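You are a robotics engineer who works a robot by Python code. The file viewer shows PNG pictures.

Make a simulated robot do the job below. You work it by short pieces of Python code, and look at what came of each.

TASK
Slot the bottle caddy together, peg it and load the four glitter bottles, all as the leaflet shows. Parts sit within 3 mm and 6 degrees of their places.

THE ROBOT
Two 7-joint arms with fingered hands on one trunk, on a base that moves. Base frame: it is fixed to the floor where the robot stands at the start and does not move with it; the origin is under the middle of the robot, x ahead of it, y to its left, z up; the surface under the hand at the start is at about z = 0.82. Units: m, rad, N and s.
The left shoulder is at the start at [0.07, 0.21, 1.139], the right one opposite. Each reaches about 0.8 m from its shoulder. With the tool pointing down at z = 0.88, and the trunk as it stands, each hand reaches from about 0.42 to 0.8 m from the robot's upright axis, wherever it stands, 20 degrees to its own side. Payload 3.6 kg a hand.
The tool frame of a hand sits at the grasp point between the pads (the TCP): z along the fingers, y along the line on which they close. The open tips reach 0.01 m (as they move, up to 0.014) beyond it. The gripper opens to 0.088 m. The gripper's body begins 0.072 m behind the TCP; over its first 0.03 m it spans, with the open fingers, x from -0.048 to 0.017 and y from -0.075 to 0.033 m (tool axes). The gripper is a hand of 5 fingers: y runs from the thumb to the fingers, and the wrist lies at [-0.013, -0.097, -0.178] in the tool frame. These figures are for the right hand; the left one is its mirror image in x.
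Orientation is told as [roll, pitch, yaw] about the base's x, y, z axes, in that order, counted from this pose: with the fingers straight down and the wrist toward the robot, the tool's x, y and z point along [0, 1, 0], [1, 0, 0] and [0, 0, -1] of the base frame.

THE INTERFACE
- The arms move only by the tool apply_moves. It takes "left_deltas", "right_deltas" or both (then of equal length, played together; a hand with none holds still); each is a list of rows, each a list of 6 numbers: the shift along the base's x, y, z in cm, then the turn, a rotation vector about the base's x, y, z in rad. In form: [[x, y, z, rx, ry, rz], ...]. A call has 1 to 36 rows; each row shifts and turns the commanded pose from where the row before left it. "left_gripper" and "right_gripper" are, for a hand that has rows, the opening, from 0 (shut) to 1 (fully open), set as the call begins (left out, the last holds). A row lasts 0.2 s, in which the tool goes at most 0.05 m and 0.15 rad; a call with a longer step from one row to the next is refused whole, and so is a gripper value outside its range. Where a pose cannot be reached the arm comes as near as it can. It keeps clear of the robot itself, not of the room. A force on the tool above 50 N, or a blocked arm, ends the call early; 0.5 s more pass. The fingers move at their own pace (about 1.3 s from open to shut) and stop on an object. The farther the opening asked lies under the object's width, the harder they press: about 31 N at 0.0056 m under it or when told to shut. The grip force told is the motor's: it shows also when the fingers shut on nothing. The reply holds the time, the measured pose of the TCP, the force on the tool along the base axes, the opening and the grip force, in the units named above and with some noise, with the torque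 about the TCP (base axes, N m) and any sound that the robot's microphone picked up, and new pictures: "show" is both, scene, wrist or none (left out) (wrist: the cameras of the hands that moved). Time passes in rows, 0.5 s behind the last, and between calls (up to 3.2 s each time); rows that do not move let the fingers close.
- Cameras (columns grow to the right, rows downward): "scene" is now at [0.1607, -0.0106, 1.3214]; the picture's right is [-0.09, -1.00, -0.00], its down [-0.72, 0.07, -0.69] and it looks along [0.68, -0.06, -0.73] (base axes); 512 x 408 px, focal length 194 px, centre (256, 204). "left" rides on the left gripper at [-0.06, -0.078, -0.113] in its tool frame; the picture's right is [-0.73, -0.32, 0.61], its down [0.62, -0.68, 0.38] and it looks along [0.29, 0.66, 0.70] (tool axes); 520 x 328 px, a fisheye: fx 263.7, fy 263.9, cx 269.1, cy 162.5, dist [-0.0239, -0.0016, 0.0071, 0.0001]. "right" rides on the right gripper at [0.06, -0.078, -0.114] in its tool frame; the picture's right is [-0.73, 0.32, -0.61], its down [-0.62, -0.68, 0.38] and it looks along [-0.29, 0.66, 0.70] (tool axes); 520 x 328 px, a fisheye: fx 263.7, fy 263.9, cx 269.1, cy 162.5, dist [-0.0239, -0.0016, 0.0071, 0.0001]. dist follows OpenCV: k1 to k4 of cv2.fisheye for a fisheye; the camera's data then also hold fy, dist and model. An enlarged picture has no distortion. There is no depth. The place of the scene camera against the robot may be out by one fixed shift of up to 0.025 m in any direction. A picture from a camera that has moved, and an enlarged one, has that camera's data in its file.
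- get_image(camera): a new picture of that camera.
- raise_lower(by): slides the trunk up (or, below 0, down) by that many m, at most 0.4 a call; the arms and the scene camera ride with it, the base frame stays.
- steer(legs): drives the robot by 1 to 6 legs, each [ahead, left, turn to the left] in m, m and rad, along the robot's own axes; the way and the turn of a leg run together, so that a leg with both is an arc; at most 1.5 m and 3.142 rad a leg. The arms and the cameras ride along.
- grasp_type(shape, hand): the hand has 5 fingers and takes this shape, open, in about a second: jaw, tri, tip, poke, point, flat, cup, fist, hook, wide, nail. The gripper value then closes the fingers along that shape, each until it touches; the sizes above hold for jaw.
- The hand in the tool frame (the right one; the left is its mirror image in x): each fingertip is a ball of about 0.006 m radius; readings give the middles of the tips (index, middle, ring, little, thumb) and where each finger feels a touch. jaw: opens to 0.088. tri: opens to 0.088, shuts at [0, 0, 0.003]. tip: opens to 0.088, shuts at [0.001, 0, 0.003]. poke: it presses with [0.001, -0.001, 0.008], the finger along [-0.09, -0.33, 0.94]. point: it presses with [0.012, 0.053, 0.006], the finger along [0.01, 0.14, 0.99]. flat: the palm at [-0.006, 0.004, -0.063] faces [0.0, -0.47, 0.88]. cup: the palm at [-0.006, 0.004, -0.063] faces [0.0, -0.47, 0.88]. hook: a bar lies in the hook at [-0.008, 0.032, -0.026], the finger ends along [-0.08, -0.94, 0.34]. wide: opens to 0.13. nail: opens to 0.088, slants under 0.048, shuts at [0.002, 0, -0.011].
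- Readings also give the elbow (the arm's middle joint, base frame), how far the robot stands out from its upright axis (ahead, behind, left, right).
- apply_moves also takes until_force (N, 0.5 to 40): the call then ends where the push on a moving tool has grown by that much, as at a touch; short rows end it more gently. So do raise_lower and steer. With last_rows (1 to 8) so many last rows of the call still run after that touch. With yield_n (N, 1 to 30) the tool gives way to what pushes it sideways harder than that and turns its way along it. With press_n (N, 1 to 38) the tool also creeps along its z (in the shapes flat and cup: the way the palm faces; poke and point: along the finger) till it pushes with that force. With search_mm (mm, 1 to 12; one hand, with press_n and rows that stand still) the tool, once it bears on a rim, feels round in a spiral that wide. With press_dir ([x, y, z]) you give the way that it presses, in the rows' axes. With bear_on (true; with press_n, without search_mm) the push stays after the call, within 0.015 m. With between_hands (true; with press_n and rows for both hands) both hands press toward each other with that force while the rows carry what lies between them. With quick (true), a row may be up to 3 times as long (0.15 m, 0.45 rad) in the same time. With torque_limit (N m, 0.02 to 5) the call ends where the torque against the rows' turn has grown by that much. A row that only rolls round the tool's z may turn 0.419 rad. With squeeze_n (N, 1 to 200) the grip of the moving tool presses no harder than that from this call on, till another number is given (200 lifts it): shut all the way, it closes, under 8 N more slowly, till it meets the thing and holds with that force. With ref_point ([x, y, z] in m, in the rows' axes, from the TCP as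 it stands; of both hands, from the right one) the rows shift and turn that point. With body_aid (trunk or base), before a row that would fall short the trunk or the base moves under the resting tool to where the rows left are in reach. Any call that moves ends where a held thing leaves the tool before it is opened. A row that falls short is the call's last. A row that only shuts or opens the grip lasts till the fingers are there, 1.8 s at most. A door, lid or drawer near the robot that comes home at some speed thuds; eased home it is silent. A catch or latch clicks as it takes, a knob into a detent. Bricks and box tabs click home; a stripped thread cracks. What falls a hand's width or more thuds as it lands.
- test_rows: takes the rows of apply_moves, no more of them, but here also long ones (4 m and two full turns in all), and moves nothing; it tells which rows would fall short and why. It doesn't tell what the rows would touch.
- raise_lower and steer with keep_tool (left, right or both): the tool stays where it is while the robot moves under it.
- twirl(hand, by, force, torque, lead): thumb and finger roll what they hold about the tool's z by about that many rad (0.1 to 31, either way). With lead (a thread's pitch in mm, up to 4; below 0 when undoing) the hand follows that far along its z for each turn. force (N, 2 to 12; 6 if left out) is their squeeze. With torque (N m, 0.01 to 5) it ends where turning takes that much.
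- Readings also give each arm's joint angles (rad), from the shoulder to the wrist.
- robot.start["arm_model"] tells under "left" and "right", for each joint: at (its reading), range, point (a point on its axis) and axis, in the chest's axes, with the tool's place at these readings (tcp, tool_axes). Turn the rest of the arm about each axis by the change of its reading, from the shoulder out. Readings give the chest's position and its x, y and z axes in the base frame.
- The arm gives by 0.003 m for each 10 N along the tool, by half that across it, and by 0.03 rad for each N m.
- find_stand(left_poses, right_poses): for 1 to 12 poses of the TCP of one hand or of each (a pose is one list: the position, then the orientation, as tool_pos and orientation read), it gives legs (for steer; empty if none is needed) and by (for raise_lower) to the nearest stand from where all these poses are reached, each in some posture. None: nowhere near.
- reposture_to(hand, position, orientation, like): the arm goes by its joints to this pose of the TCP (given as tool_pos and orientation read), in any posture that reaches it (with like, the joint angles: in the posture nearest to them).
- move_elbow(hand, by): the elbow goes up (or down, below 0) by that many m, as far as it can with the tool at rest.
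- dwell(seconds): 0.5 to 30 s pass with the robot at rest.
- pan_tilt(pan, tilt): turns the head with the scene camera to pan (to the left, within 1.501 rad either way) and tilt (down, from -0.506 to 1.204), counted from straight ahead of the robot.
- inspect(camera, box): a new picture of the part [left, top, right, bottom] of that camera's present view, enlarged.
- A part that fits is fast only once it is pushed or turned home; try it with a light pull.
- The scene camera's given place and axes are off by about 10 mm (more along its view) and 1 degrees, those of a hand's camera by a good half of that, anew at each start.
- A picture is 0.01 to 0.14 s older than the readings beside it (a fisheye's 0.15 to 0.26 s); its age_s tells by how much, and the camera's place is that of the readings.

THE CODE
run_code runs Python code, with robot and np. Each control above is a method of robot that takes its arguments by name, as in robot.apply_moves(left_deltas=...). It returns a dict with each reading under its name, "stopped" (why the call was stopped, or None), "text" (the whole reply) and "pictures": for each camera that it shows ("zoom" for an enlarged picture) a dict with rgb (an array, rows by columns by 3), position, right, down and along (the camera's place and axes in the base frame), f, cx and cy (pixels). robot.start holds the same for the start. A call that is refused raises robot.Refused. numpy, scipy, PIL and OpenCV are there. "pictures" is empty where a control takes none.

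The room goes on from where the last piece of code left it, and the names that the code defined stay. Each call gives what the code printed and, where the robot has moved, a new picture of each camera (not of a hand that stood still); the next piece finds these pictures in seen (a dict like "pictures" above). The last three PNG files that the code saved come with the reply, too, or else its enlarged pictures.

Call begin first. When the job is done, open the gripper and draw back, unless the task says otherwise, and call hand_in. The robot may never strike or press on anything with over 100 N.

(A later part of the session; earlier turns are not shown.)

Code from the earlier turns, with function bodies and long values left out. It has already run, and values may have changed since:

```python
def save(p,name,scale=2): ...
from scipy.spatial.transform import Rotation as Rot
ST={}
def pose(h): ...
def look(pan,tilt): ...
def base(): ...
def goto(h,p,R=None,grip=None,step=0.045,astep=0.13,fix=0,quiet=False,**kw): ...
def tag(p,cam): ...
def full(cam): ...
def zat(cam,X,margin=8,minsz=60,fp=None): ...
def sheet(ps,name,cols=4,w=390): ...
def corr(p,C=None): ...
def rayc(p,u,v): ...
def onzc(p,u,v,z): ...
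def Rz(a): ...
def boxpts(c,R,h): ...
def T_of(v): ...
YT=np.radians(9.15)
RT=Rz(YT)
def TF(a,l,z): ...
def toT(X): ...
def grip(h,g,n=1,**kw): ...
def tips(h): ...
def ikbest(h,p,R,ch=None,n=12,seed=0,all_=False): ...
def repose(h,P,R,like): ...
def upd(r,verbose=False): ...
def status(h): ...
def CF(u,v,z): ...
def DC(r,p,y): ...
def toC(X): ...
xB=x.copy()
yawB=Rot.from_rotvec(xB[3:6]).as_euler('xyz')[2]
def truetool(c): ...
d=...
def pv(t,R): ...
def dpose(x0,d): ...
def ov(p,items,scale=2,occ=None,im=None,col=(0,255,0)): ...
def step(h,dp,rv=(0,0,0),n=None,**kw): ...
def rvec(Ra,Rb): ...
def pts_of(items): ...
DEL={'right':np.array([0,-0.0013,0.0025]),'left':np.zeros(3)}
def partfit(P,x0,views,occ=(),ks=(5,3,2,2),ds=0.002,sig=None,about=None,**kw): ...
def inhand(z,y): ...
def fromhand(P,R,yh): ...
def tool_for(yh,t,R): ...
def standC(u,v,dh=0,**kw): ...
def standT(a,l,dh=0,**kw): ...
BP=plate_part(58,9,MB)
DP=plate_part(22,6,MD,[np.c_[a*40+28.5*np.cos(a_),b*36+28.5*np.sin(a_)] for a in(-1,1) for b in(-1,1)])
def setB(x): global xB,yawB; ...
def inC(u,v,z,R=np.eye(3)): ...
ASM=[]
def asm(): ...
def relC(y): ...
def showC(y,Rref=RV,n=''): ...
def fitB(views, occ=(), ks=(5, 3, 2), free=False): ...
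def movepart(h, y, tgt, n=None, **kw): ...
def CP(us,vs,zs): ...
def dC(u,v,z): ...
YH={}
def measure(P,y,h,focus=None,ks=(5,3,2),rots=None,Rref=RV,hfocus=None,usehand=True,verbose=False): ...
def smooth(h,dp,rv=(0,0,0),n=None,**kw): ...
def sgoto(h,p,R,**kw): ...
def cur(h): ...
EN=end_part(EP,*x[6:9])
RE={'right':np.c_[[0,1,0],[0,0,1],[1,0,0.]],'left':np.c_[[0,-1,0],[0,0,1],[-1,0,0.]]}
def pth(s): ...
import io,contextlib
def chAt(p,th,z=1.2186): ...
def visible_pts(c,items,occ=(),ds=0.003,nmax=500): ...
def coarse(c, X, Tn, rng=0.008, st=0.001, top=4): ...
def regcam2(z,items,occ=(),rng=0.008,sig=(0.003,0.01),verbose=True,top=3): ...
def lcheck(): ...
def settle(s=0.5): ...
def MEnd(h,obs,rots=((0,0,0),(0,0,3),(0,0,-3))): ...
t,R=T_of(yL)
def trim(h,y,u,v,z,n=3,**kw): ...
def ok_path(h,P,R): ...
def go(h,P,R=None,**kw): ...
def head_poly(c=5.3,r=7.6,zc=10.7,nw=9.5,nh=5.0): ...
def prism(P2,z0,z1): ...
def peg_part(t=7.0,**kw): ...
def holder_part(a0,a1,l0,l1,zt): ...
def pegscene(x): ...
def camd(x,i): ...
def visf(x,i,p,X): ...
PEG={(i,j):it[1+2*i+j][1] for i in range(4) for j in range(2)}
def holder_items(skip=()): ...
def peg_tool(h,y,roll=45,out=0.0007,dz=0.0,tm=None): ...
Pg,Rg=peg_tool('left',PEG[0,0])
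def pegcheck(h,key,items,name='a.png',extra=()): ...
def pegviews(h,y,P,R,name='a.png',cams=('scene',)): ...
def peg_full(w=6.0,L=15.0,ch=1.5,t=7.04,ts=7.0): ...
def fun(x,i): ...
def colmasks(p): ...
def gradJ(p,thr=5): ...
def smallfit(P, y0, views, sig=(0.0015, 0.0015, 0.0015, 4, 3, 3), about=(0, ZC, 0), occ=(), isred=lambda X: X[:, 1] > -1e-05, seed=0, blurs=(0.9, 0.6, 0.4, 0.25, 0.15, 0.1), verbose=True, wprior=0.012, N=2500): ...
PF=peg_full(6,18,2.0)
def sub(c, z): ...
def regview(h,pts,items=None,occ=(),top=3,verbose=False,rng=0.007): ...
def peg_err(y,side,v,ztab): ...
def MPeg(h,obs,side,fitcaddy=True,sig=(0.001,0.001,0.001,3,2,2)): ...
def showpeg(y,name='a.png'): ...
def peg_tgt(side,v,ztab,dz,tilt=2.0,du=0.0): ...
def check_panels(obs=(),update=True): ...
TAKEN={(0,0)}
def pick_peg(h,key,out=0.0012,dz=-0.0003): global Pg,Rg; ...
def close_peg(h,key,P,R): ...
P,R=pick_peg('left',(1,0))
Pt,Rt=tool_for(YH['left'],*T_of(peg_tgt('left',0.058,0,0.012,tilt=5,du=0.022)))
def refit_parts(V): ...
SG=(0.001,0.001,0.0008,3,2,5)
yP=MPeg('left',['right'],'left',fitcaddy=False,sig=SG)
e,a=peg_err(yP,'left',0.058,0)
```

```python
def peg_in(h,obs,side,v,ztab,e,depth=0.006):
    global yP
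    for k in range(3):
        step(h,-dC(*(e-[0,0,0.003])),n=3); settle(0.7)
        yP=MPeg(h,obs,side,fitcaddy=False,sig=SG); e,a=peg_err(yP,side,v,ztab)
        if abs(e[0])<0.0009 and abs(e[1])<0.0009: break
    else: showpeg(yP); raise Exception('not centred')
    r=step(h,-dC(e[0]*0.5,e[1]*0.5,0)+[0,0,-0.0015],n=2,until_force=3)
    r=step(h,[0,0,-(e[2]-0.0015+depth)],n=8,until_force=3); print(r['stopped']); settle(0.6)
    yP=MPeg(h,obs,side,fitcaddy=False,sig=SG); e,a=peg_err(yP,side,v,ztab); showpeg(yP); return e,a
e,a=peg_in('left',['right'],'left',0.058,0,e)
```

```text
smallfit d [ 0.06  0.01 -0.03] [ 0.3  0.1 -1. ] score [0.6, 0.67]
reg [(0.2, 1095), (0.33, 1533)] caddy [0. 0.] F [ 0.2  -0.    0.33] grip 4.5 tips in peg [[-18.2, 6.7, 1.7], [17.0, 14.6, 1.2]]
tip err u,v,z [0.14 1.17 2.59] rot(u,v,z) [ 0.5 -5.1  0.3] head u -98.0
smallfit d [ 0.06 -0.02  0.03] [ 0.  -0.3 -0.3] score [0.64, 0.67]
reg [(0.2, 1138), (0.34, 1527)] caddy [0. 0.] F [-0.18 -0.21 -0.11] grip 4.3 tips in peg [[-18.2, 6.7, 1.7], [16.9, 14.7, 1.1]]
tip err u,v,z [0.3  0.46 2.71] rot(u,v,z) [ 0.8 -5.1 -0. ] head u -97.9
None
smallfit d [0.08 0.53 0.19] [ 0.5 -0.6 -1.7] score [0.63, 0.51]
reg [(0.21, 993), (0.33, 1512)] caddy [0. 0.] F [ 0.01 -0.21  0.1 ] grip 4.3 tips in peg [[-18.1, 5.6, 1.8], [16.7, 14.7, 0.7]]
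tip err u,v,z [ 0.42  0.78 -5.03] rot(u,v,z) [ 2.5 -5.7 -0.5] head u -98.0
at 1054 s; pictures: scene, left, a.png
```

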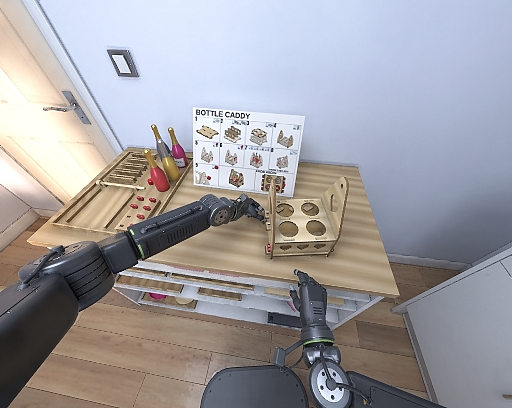

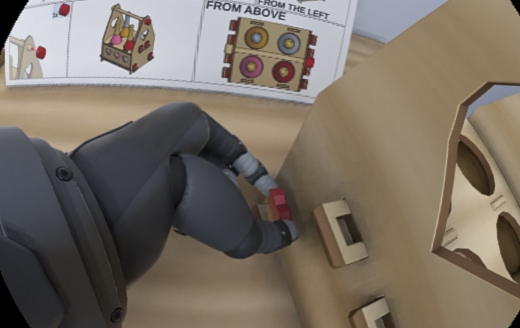

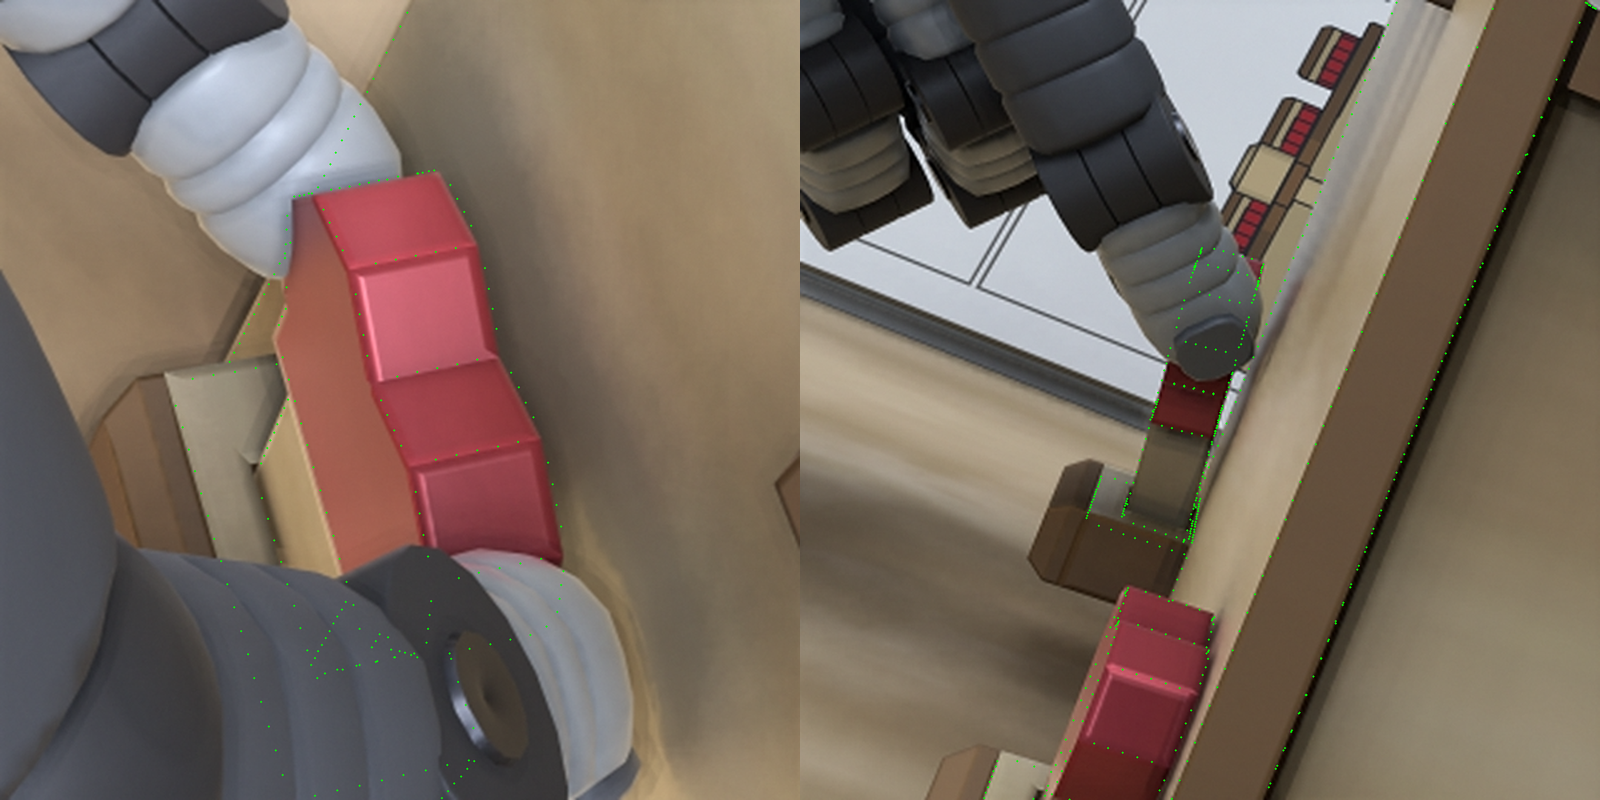

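```python
def peg_release(h,obs,side,v,ztab,more=0.002):
    s=1 if side=='right' else -1
    if more: step(h,[0,0,-more],n=3,until_force=3)
    grip(h,0.40,n=3); settle(0.6)
    step(h,dC(s*0.012,0,0.003),n=4,until_force=3); step(h,dC(s*0.03,0,0.02),n=3); settle(0.7)
    y0=inC(s*0.0952,v,ztab+0.0003,RE[side]); pts=pts_of([(PF,y0)]); V=[]
    for o in [h]+list(obs):
        c=regview(o,CP([s*0.11,-s*0.03],[-0.08,0.08],[-0.02,0.14])); V.append(sub(c,zat(o,pts,margin=6,minsz=50)))
    y=smallfit(PF,y0,V,occ=asm(),sig=(0.0005,0.0015,0.0005,2,1,1)); showC(y,RE[side],'peg'); MPeg.v=V; showpeg(y); return y
yq=peg_release('left',['right'],'left',0.058,0)
```

```text
smallfit d [-0.06  0.5   0.71] [ 0.1 -0.6 -0.2] score [0.82, 0.75]
peg uvz [-95.9   58.09   0.8 ] rot(u,v,z) [ 0.15 -0.09 -0.63]
at 1061 s; pictures: scene, left, a.png
```

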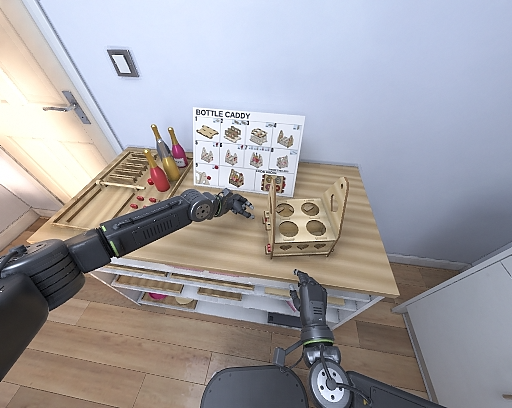

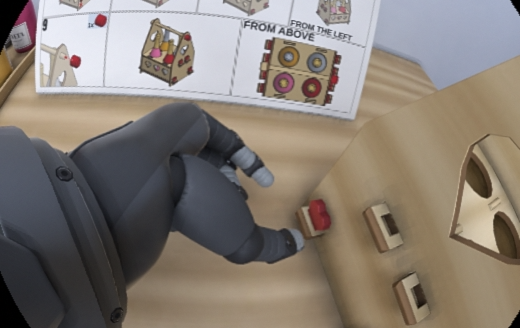

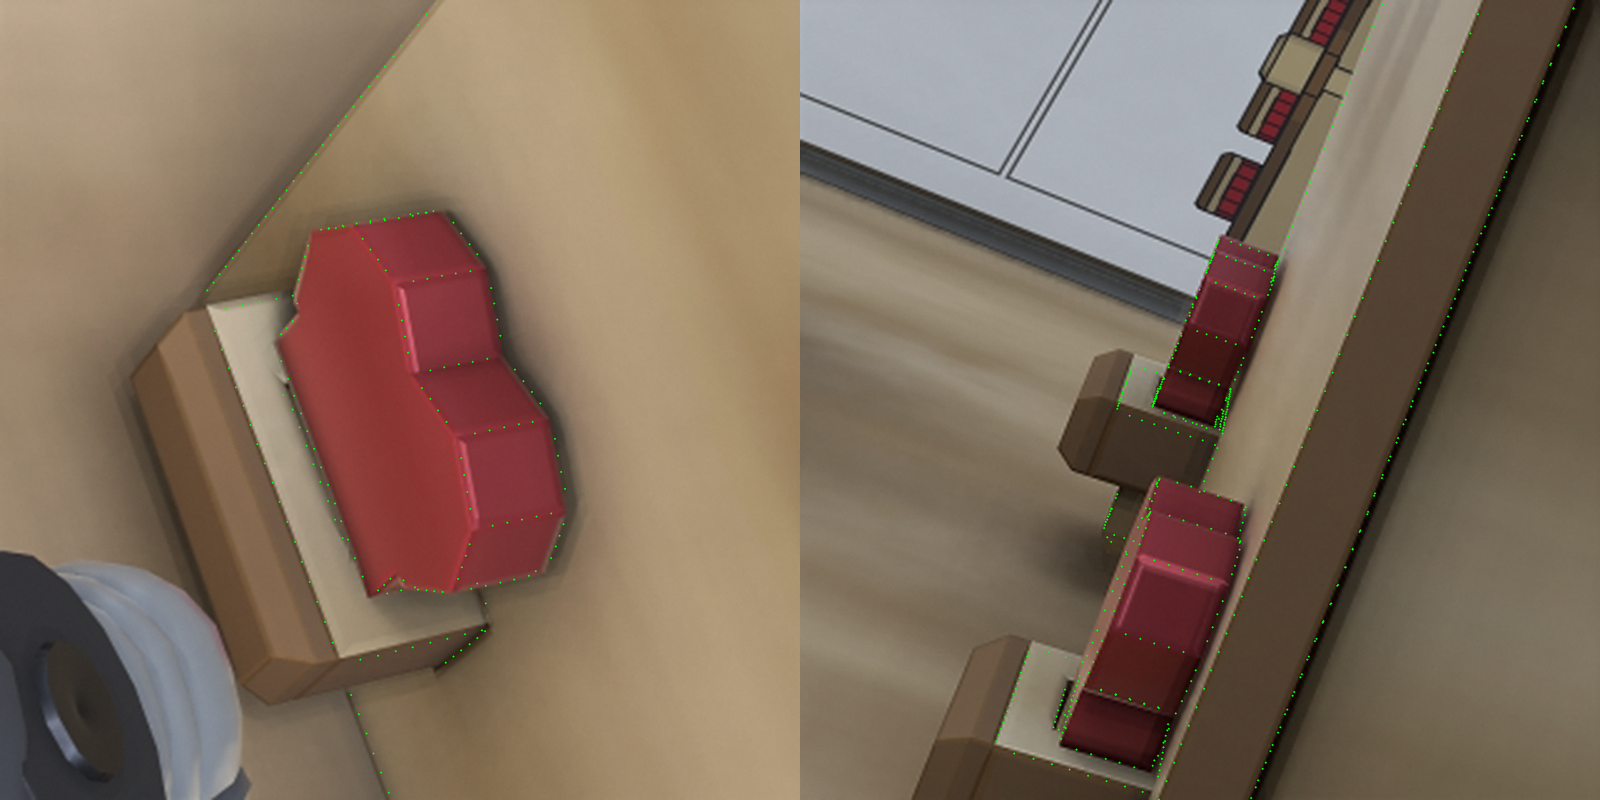

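```python
ASM.append((PF,pv([-0.0958,0.058,0.0005],RE['left'])))
go('left',CF(-0.2,-0.12,0.96),DC(-45,0,0),quiet=True)
s1=look(-1.0,0.45); s2=look(1.2,0.45); sheet([s1,s2],'a.png',2,800)
good=lambda h,o:[x for x in o if x[1][2]<0 and abs(x[1][4])<2.2 and x[1][6]>-1.6]
for a,l,dh in[(-0.56,0.1,-10),(-0.56,0.2,-10),(-0.56,0.3,-12),(-0.56,0.15,0)]:
    ch=chAt(TF(a,l,0),YT+np.radians(dh),1.24); out=[]
    for k in[(0,1),(3,1),(3,0)]:
        o=good('right',ikbest('right',*peg_tool('right',PEG[k]),ch=ch,all_=True,n=8)); out.append((round(o[0][0],2),o[0][1].round(1).tolist()) if o else None)
    print(a,l,dh,out)
print(ST['stands out'],toC(np.r_[base()[:2],0]),np.degrees(base()[2]-yawB)-90)
```

```text
-0.56 0.1 -10 [(np.float64(0.29), [-0.0, -0.1, -0.2, 1.8, -0.8, -1.1, 1.9]), (np.float64(0.31), [0.4, -0.1, -0.2, 1.3, -0.8, -1.1, 2.1]), (np.float64(0.25), [0.4, -0.1, -0.3, 1.3, -0.9, -1.2, 2.1])]
-0.56 0.2 -10 [(np.float64(0.1), [0.2, 0.7, -0.6, 1.8, -0.3, -1.3, 2.4]), (np.float64(0.44), [0.4, 0.1, -0.1, 1.3, -0.6, -1.0, 1.9]), (np.float64(0.37), [0.4, -0.0, -0.2, 1.3, -0.7, -1.0, 2.0])]
-0.56 0.3 -12 [(np.float64(0.33), [0.3, 0.8, -0.6, 1.6, -0.1, -1.1, 2.4]), (np.float64(0.58), [0.5, 0.2, -0.0, 1.0, -0.5, -0.8, 1.8]), (np.float64(0.52), [0.5, 0.1, -0.1, 1.1, -0.5, -0.9, 1.9])]
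-0.56 0.15 0 [None, (np.float64(0.06), [0.6, 0.7, -0.9, 1.5, -0.1, -1.4, 2.6]), None]
[0.456, 0.267, 0.515, 0.465] [-0.1611 -0.5354  0.    ] 0.029813974800688925
at 1067 s; pictures: scene, left, a.png
```

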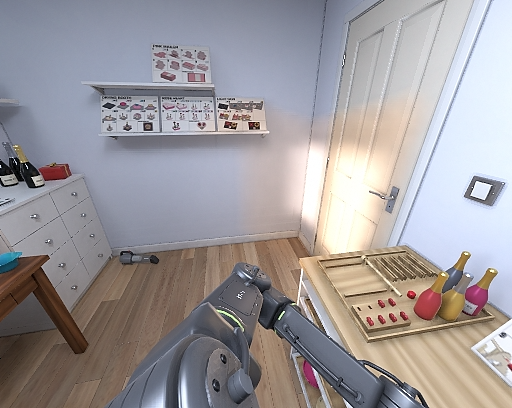

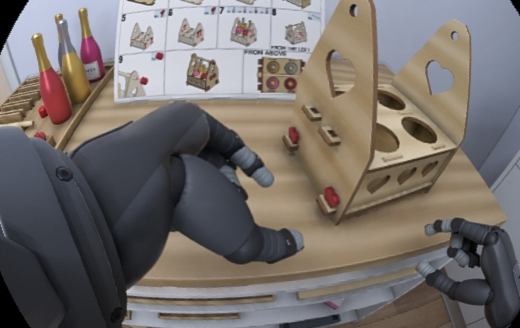

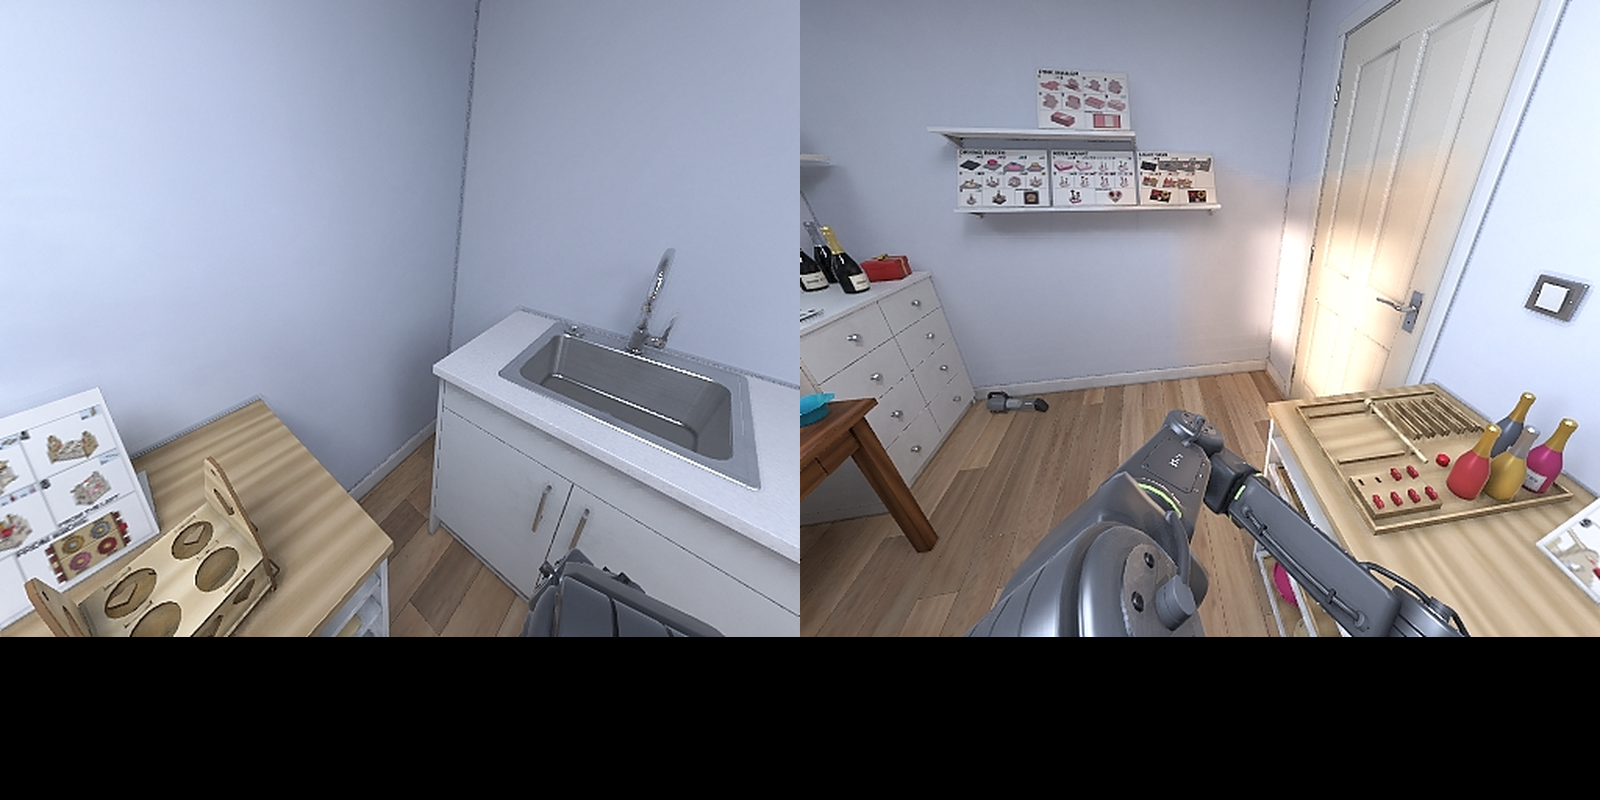

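```python
k=1.5625
A_=onzc(s1,435/k,532/k,0); print('cab foot',A_,toT(A_),toC(A_))
o,d=rayc(s1,433/k,366/k); t=np.dot((A_-o)[:2],d[:2])/np.dot(d[:2],d[:2]); zc_=(o+t*d)[2]; print('counter z',zc_)
for u,v in[(433,366),(800,548)]: X=onzc(s1,u/k,v/k,zc_); print('counter edge',X,toT(X),toC(X))
for n,u,v in[('table leg',125,550),('drawers near',88,510),('drawers far',175,400),('wall',370,378)]: print(n,toT(onzc(s2,u/k,v/k,0)))
print('table corner',toT(onzc(s2,77/k,402/k,0.75)), ST['right_elbow'],ST['left_elbow'])
```

```text
Traceback (most recent call last):
  File "code175", line 2, in <module>
    A_=onzc(s1,435/k,532/k,0); print('cab foot',A_,toT(A_),toC(A_))
  File "code16", line 5, in onzc
    def onzc(p,u,v,z): return onz(corr(p),u,v,z)
                                  ~~~~^^^
  File "code15", line 20, in corr
    c=(C or CORR)[p['cam']]; R=camR(p); U,_,Vt=np.linalg.svd(R); R=U@Vt
                  ~^^^^^^^
KeyError: 'cam'
at 1067 s; pictures: none, as the robot has not moved
```

```python
s1=tag(s1,'scene'); s2=tag(s2,'scene')
A_=onzc(s1,435/k,532/k,0); print('cab foot',A_,toT(A_),toC(A_))
o,d=rayc(s1,433/k,366/k); t=np.dot((A_-o)[:2],d[:2])/np.dot(d[:2],d[:2]); zc_=(o+t*d)[2]; print('counter z',zc_)
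for u,v in[(433,366),(800,548)]: X=onzc(s1,u/k,v/k,zc_); print('counter edge',X,toT(X),toC(X))
for n,u,v in[('table leg',125,550),('drawers near',88,510),('drawers far',175,400),('wall',370,378)]: print(n,toT(onzc(s2,u/k,v/k,0)))
print('table corner',toT(onzc(s2,77/k,402/k,0.75)), ST['right_elbow'],ST['left_elbow'])
```

```text
cab foot [ 0.8937 -1.2496  0.    ] [ 0.074  -1.4819  0.    ] [ 0.7562 -0.084   0.    ]
counter z 0.8818038330201154
counter edge [ 0.9295 -1.2115  0.8818] [ 0.1155 -1.45    0.8818] [ 0.7338 -0.0367  0.8818]
counter edge [ 0.168  -1.3532  0.8818] [-0.6589 -1.4688  0.8818] [ 0.5886 -0.7976  0.8818]
table leg [-1.527   0.4022  0.    ]
drawers near [-1.8133  0.6205  0.    ]
drawers far [-1.8026  1.4147  0.    ]
wall [-0.4136  1.4603  0.    ]
table corner [-1.4406  0.4474  0.75  ] [0.3327, -0.9108, 0.991] [0.1595, -0.0768, 1.0857]
at 1067 s; pictures: none, as the robot has not moved
```

```python
MY=np.diag([1,-1,1.]); MX=np.diag([-1,1,1.])
def relpose(h):
    b=base(); P,R=pose(h); return Rz(-b[2])@(P-np.r_[b[:2],0]),Rz(-b[2])@R
def abspose(p,R):
    b=base(); return np.r_[b[:2],0]+Rz(b[2])@p,Rz(b[2])@R
def mirror(p,R): return MY@p,MY@R@MX
OBS={'right':relpose('right')}; OBS['left']=mirror(*OBS['right']); QOBS=np.array(ST['right_joint angles'])
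CAR={'left':relpose('left')}; CAR['right']=mirror(*CAR['left']); QCAR=np.array(ST['left_joint angles']); print(OBS['right'][0],CAR['left'][0],QOBS,QCAR)
standT(-0.78,-0.55,5)
def toposture(h,pr,q):
    P,R=abspose(*pr)
    if ok_path(h,P,R)[0]: goto(h,P,R,quiet=True)
    if np.abs(np.array(ST[h+'_joint angles'])-q).max()>0.6 or np.linalg.norm(pose(h)[0]-P)>0.01: repose(h,P,R,q)
    print(h,np.round(np.array(ST[h+'_joint angles']),2))
toposture('right',(CAR['right'][0]+[0,-0.1,0],CAR['right'][1]),QCAR)
toposture('left',OBS['left'],QOBS)
```

```text
[ 0.3639 -0.1179  0.8851] [0.4158 0.0392 0.9587] [-0.134  0.719 -1.089  2.15  -1.344 -1.197  1.993] [ 0.618  0.951 -1.164  2.3    0.353 -0.768  1.744]
base [-0.0956 -0.4692  0.246 ] asked [-0.0977 -0.4654  0.247 ]
right [ 0.52  1.28 -1.07  2.29  0.56 -0.45  1.6 ]
left [-0.07  0.76 -1.16  2.15 -1.32 -1.24  2.02]
at 1073 s; pictures: scene, right, left
```

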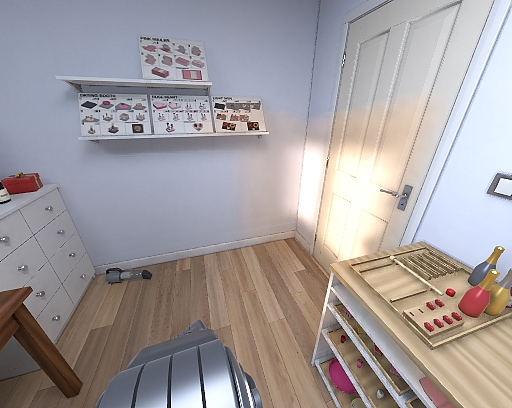

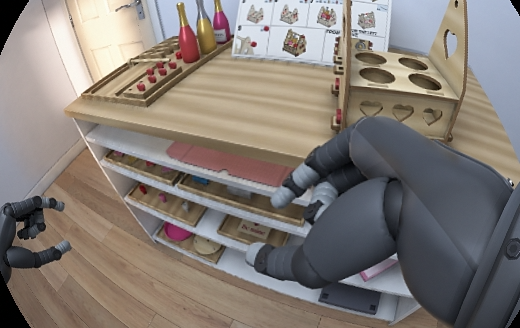

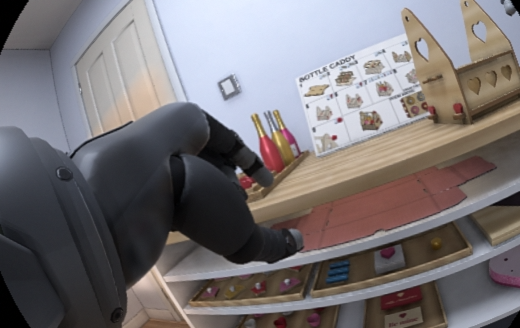

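```python
look(-0.45,0.8); standT(-0.70,0.26,-12); standT(-0.56,0.28,-12)
P,R=pick_peg('right',(0,1),dz=-0.0015)
```

```text
base [-0.1496  0.3505 -0.036 ] asked [-0.1475  0.347  -0.0497]
base [-0.0106  0.3917 -0.053 ] asked [-0.0125  0.389  -0.0497]
med 0.18 err [-1.   1.4 26.5] [ 0.43 -0.08  0.03] tips in peg [[22.1, 35.1, 2.8], [-26.4, 36.6, 1.2]]
med 0.19 err [ 0.7 -0.3 14.7] [0.07 0.23 0.06] tips in peg [[23.8, 23.4, 1.1], [-24.7, 24.6, -0.5]]
med 0.19 err [-0.3 -0.6 -0.3] [0.09 0.21 0.06] tips in peg [[24.1, 8.4, 2.1], [-24.4, 9.6, 0.5]]
at 1090 s; pictures: scene, right, left, a.png
```

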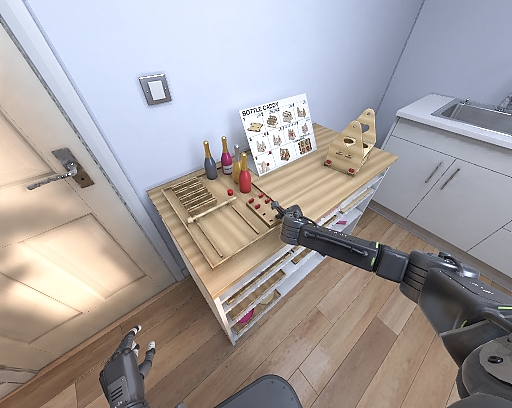

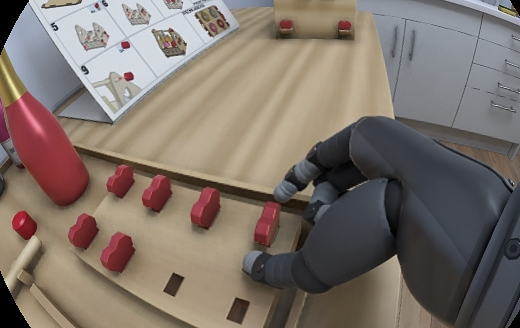

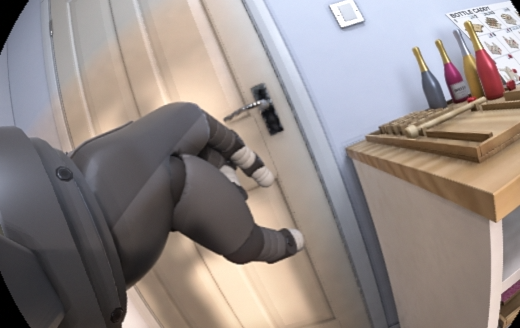

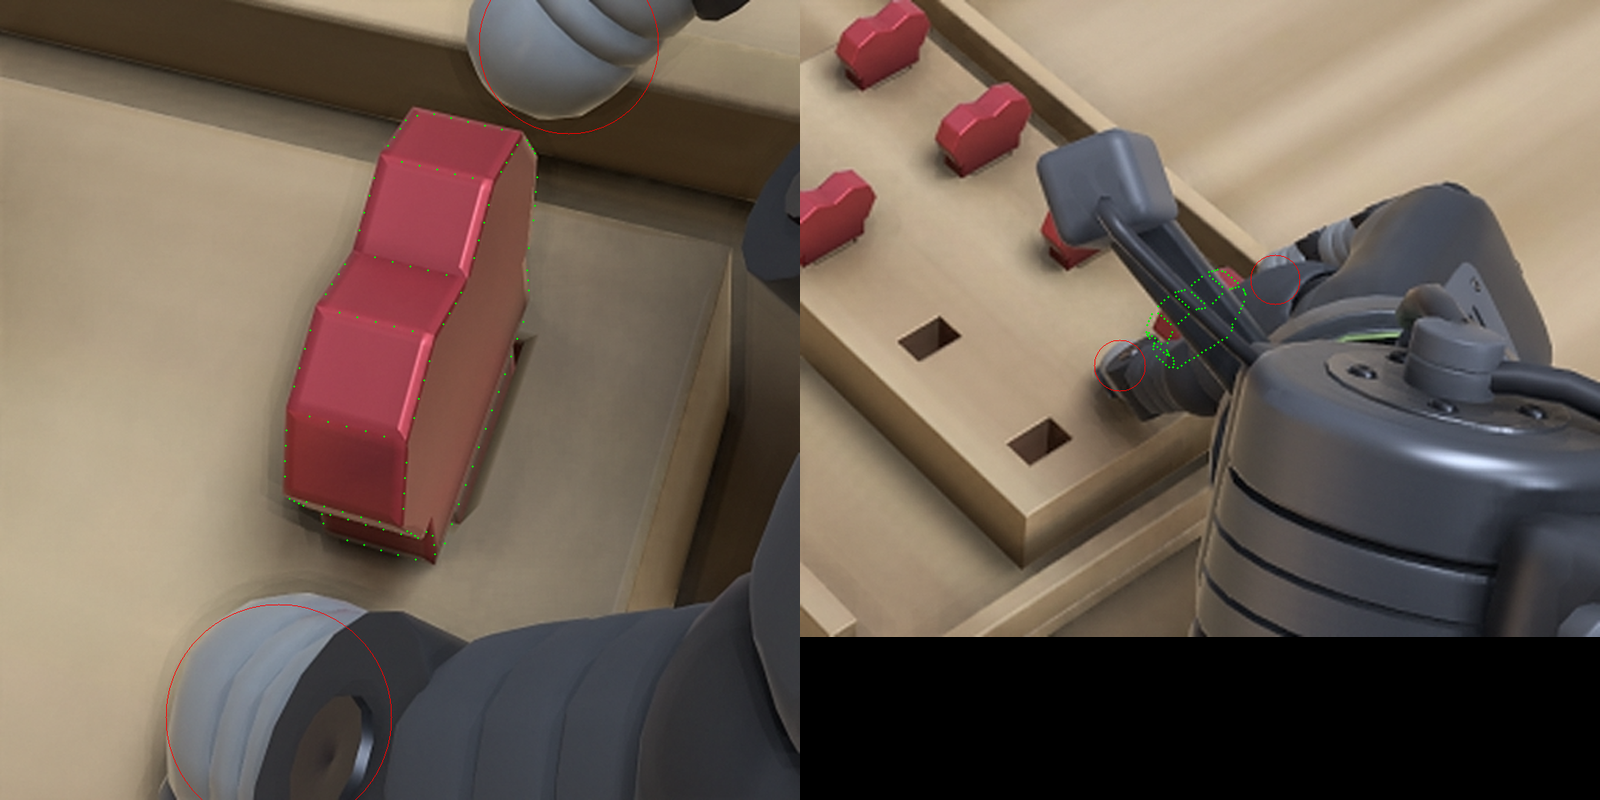

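```python
def route(pts):
    b=base().copy(); legs=[]
    for x,y,th in pts:
        d=np.array([x-b[0],y-b[1]]); dth=th-b[2]; c,s=np.cos(b[2]),np.sin(b[2]); l=np.array([c*d[0]+s*d[1],-s*d[0]+c*d[1]])
        if abs(dth)>1e-4: l=np.linalg.solve(np.array([[np.sin(dth),-(1-np.cos(dth))],[1-np.cos(dth),np.sin(dth)]])/dth,l)
        legs.append([float(l[0]),float(l[1]),float(dth)]); b=np.array([x,y,th])
    r=upd(robot.steer(legs=legs)); assert not r['stopped'],r['stopped']; return r
wT=lambda a,l,dh:(*TF(a,l,0)[:2],YT+np.radians(dh))
wC=lambda u,v,dh:(*CF(u,v,0)[:2],yawB+np.pi/2+np.radians(dh))
def carry_right():
    P,R=abspose(CAR['right'][0]+[0,-0.1,0],CAR['right'][1]); assert ok_path('right',P,R)[0]; sgoto('right',P,R,n=20)
    route([wT(-0.68,0.1,0),wC(0.14,-0.64,0)]); standC(0.14,-0.535,0); look(0.05,0.85)
close_peg('right',(0,1),P,R); carry_right()
print(toC(pose('left')[0]),toC(pose('right')[0]),toC(corr(full('left'))['position']))
Pt,Rt=tool_for(YH['right'],*T_of(peg_tgt('right',-0.058,0,0.014,tilt=5,du=0.022))); assert ok_path('right',Pt,Rt)[0]; sgoto('right',Pt,Rt,n=16); settle(0.7)
yP=MPeg('right',['left'],'right',sig=SG); peg_err(yP,'right',-0.058,0)
refit_parts([zat('scene',pts_of(asm()),margin=2)]+MPeg.c)
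yP=MPeg('right',['left'],'right',fitcaddy=False,sig=SG); peg_err(yP,'right',-0.058,0); showpeg(yP)
```

```text
right pos [ 0.5367 -0.0016  0.856 ] ori [ 45.   -0.2 -81.2] F [0.28, -0.09, 0.08] T [0.0, -0.01, 0.01] gap 0.0142 grip 3.1 touch [[0.0006, 0.0093, 0.003], None, None, None, [0.001, -0.0101, 0.0023]]
Traceback (most recent call last):
  File "code179", line 13, in <module>
    close_peg('right',(0,1),P,R); carry_right()
    ~~~~~~~~~^^^^^^^^^^^^^^^^^^^
  File "code169", line 31, in close_peg
    r=grip(h,0.0,n=3,squeeze_n=4); settle(0.6); status(h); assert not r['stopped'] and ST[h+'_finger_gap']>0.015
                                                                  ^^^^^^^^^^^^^^^^^^^^^^^^^^^^^^^^^^^^^^^^^^^^^^
AssertionError
at 1093 s; pictures: scene, right
```

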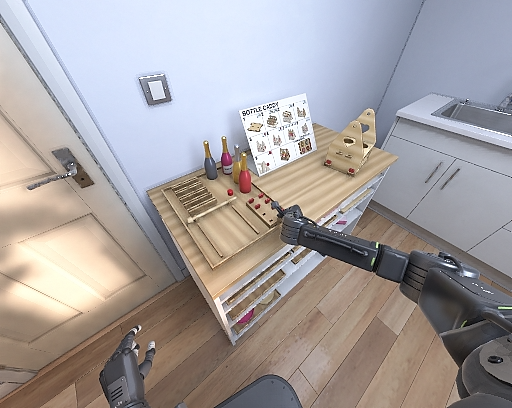

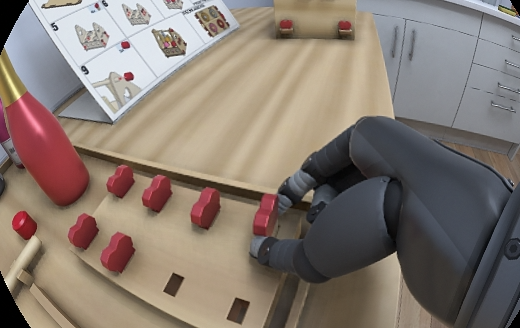

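```python
z=zat('right',boxpts(pose('right')[0],np.eye(3),[0.014]*3),margin=2)
y0=fromhand(*truetool(corr(z)),YH['right']); y0=dpose(y0,np.r_[0,0,0.006,0,0,0])
y=smallfit(PF,y0,[z],sig=(0.001,0.002,0.001,3,2,4)); P,R=truetool(corr(z)); t,Ry=T_of(y)
print(np.round(((P+(np.array([[0,0.015,0.003],[0,-0.015,0.003]])+DEL['right'])@R.T)-t)@Ry*1e3,1),tips('right')[[0,4]]); save(ov(z,[(PF,y)]),'a.png',0.8)
```

```text
smallfit d [ 0.61  1.15 -0.38] [ 0.3  1.5 -0.9] score [0.73]
[[ 15.    2.    2.4]
 [-15.    1.6   1.6]] [[ 0.0006  0.0123  0.0039]
 [ 0.0007 -0.0154  0.0016]]
at 1093 s; pictures: a.png
```

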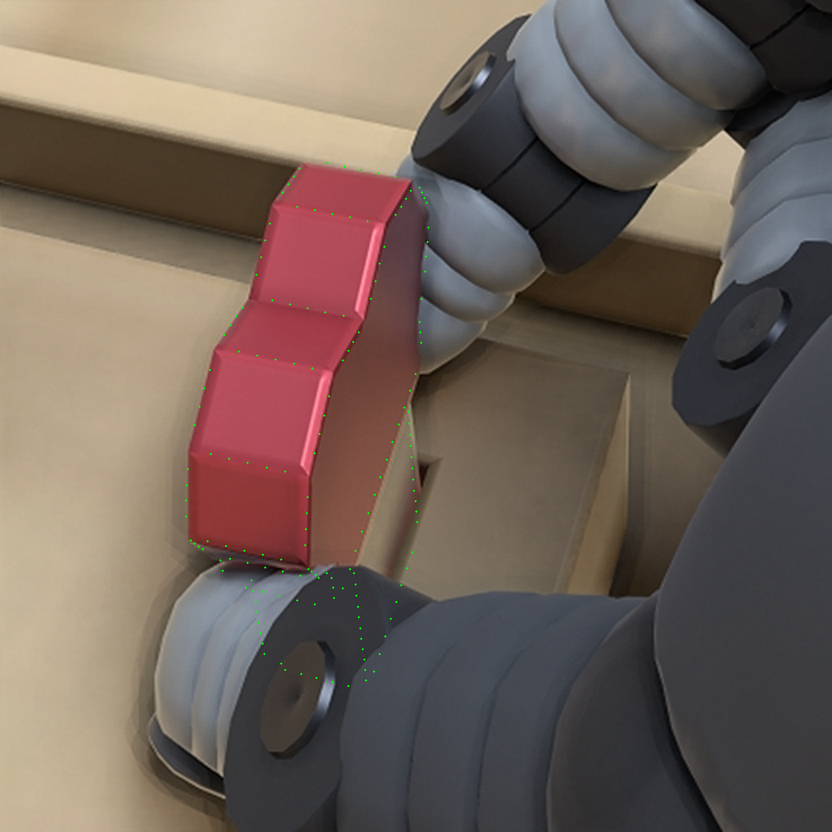

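```python
YH['right']=inhand(z,y); TAKEN.add((0,1))
def peg_inhand(h,sig=(0.001,0.001,0.001,3,2,3)):
    z=zat(h,pts_of([(PF,cur(h))]),margin=7); P,R=truetool(corr(z)); y=smallfit(PF,fromhand(P,R,YH[h]),[z],sig=sig); YH[h]=inhand(z,y); t,Ry=T_of(y)
    print('balls in peg',np.round(((P+(np.array([[0,0.016,0.003],[0,-0.016,0.003]])+DEL[h])@R.T)-t)@Ry*1e3,1).tolist(),'gap',ST[h+'_finger_gap'],'grip',ST[h+'_gripper_force']); save(ov(z,[(PF,y)]),'b.png',0.6); return y
r=smooth('right',[0,0,0.025],n=8,until_force=4); assert not r['stopped']; smooth('right',[0,0,0.04],n=6); settle(0.5); peg_inhand('right')
carry_right(); peg_inhand('right')
print(toC(pose('left')[0]),toC(pose('right')[0]),toC(corr(full('left'))['position']))
Pt,Rt=tool_for(YH['right'],*T_of(peg_tgt('right',-0.058,0,0.014,tilt=5,du=0.022))); assert ok_path('right',Pt,Rt)[0]; sgoto('right',Pt,Rt,n=16); settle(0.7)
yP=MPeg('right',['left'],'right',sig=SG); peg_err(yP,'right',-0.058,0)
refit_parts([zat('scene',pts_of(asm()),margin=2)]+MPeg.c)
yP=MPeg('right',['left'],'right',fitcaddy=False,sig=SG); peg_err(yP,'right',-0.058,0); showpeg(yP)
```

```text
smallfit d [ 0.28 -0.01 -0.39] [-1.9  0.2 -0.4] score [0.75]
balls in peg [[15.8, 2.0, 2.5], [-16.2, 1.4, 1.6]] gap 0.0141 grip 3.7
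right err [-0.9 -0.7 -0.5] 0.24 q [0.529, 1.262, -1.061, 2.267, 0.593, -0.447, 1.56]
edge clearance 0.332
base [ 0.2483 -0.8405  0.372 ] asked [ 0.2493 -0.8398  0.3725]
smallfit d [ 0.71  0.38 -0.59] [-3.7 -0.6  0.3] score [0.63]
balls in peg [[15.1, 1.4, 2.4], [-16.9, 1.0, 1.7]] gap 0.0141 grip 3.0
[ 0.022  -0.1714  0.8867] [ 0.2788 -0.1163  0.9592] [ 0.0776 -0.3128  0.9192]
right err [-0.7 -0.4  0.1] 0.45 q [0.461, 0.618, -1.073, 1.815, 0.295, -0.449, 1.611]
smallfit d [-0.09  1.14  0.79] [-1.7  1.1 -3.2] score [0.7, 0.63]
reg [(0.22, 2112), (0.19, 1532)] caddy [0.1 0.2] F [-0.04  0.21 -0.11] grip 2.9 tips in peg [[17.7, 1.2, 1.6], [-18.2, -1.2, 0.2]]
tip err u,v,z [25.71  0.08 14.24] rot(u,v,z) [-3.5  3.   1.5] head u 122.8
base uvz [-0.16 -0.11  0.26] rot(u,v,z) [ 0.   -0.    0.05]
deck uvz [ 0.49 -0.1  76.32] rot(u,v,z) [0.02 0.01 0.08]
right uvz [ 87.79   0.06 -21.89] rot(u,v,z) [-0.04  0.52  0.02]
left uvz [-88.42  -0.29 -21.18] rot(u,v,z) [-0.02  0.03  0.14]
smallfit d [ 0.07 -0.09 -0.06] [ 0.   0.2 -0.3] score [0.72, 0.64]
reg [(0.19, 2113), (0.22, 1535)] caddy [0. 0.] F [-0.04  0.21 -0.11] grip 2.9 tips in peg [[17.6, 1.4, 1.8], [-18.2, -1.2, 0.2]]
tip err u,v,z [25.8  -0.08 14.32] rot(u,v,z) [-3.8  3.   1.7] head u 122.9
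at 1116 s; pictures: scene, right, left, b.png, a.png
```

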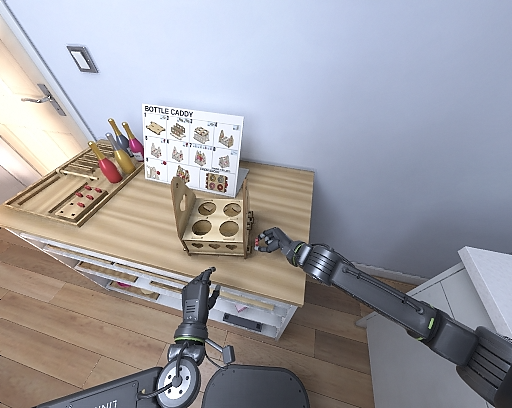

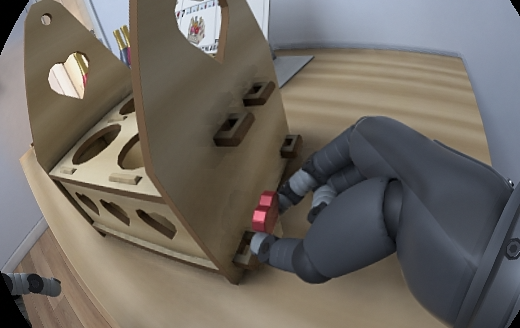

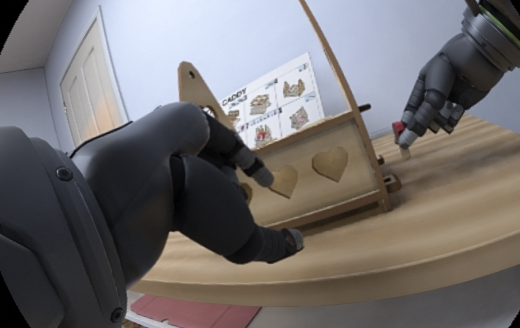

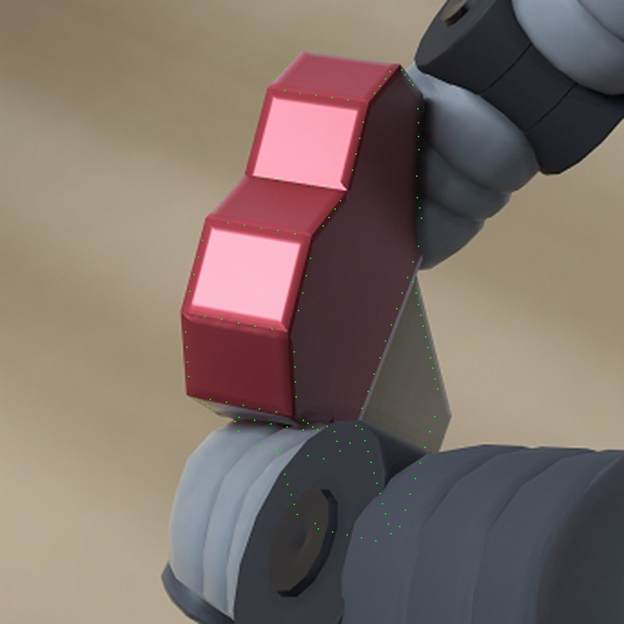

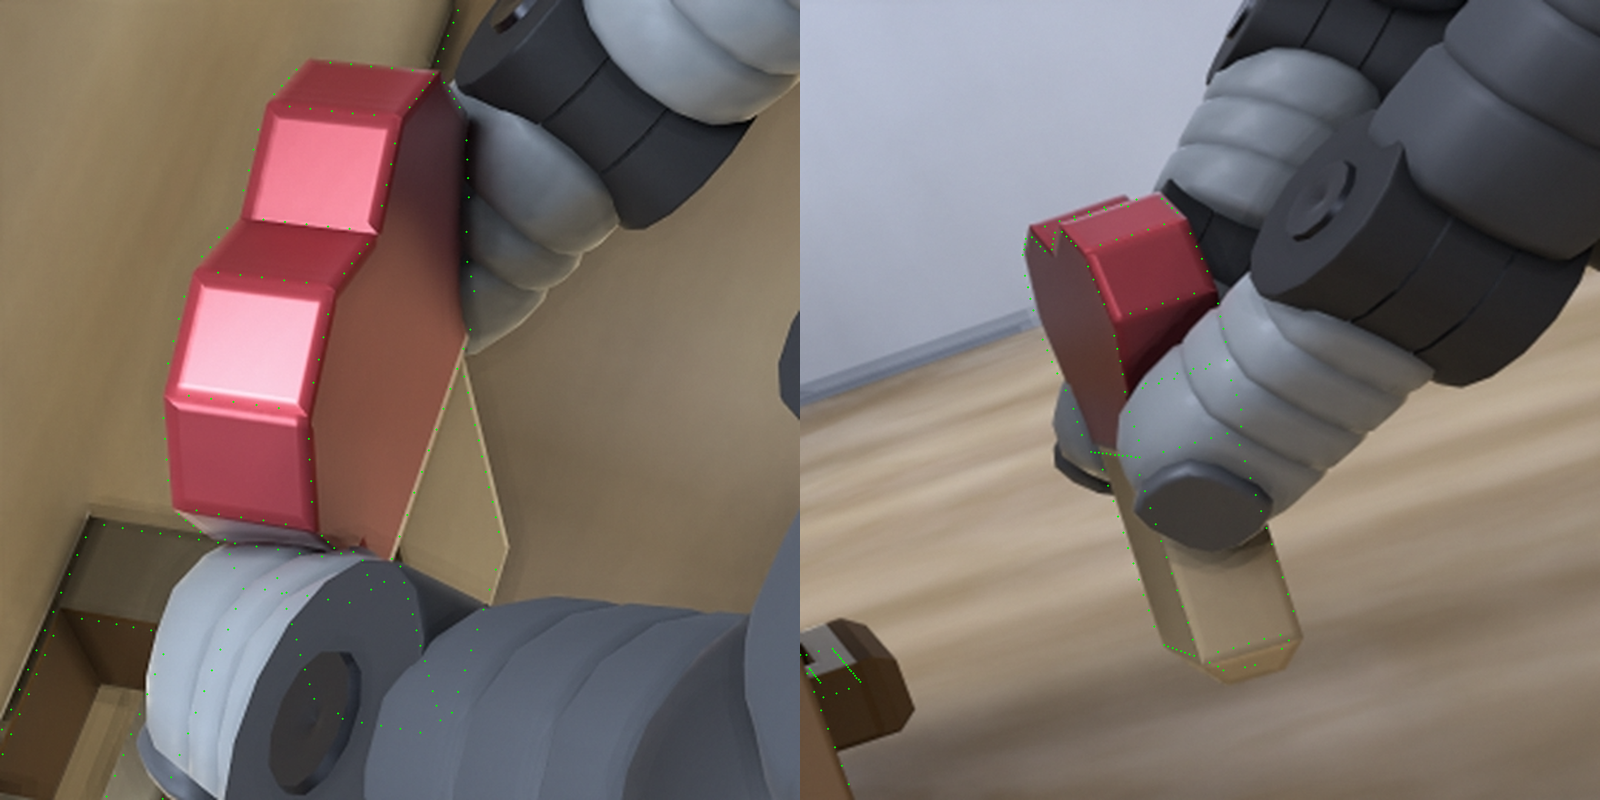

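```python
PF0=PF; PF=peg_full(6,19,2.0); LP=0.019
ASM[:]=[(PF if P is PF0 else P,r) for P,r in ASM]
step('left',dC(0.03,0.005,0),n=3)
movepart('right',yP,peg_tgt('right',-0.058,0,0.006,tilt=7,du=0.004),n=8); settle(0.7)
yP=MPeg('right',['left'],'right',fitcaddy=False,sig=SG); e,a=peg_err(yP,'right',-0.058,0); showpeg(yP)
```

```text
smallfit d [-0.23 -0.88 -1.02] [-1.  -0.3  2.4] score [0.74, 0.7]
reg [(0.18, 2009), (0.35, 1045)] caddy [0. 0.] F [-0.17 -0.31  0.01] grip 3.5 tips in peg [[17.5, 1.5, 2.6], [-18.4, 0.4, 1.1]]
tip err u,v,z [3.42 0.87 4.41] rot(u,v,z) [ 2.4  6.3 -0.8] head u 102.3
at 1120 s; pictures: scene, right, left, a.png
```

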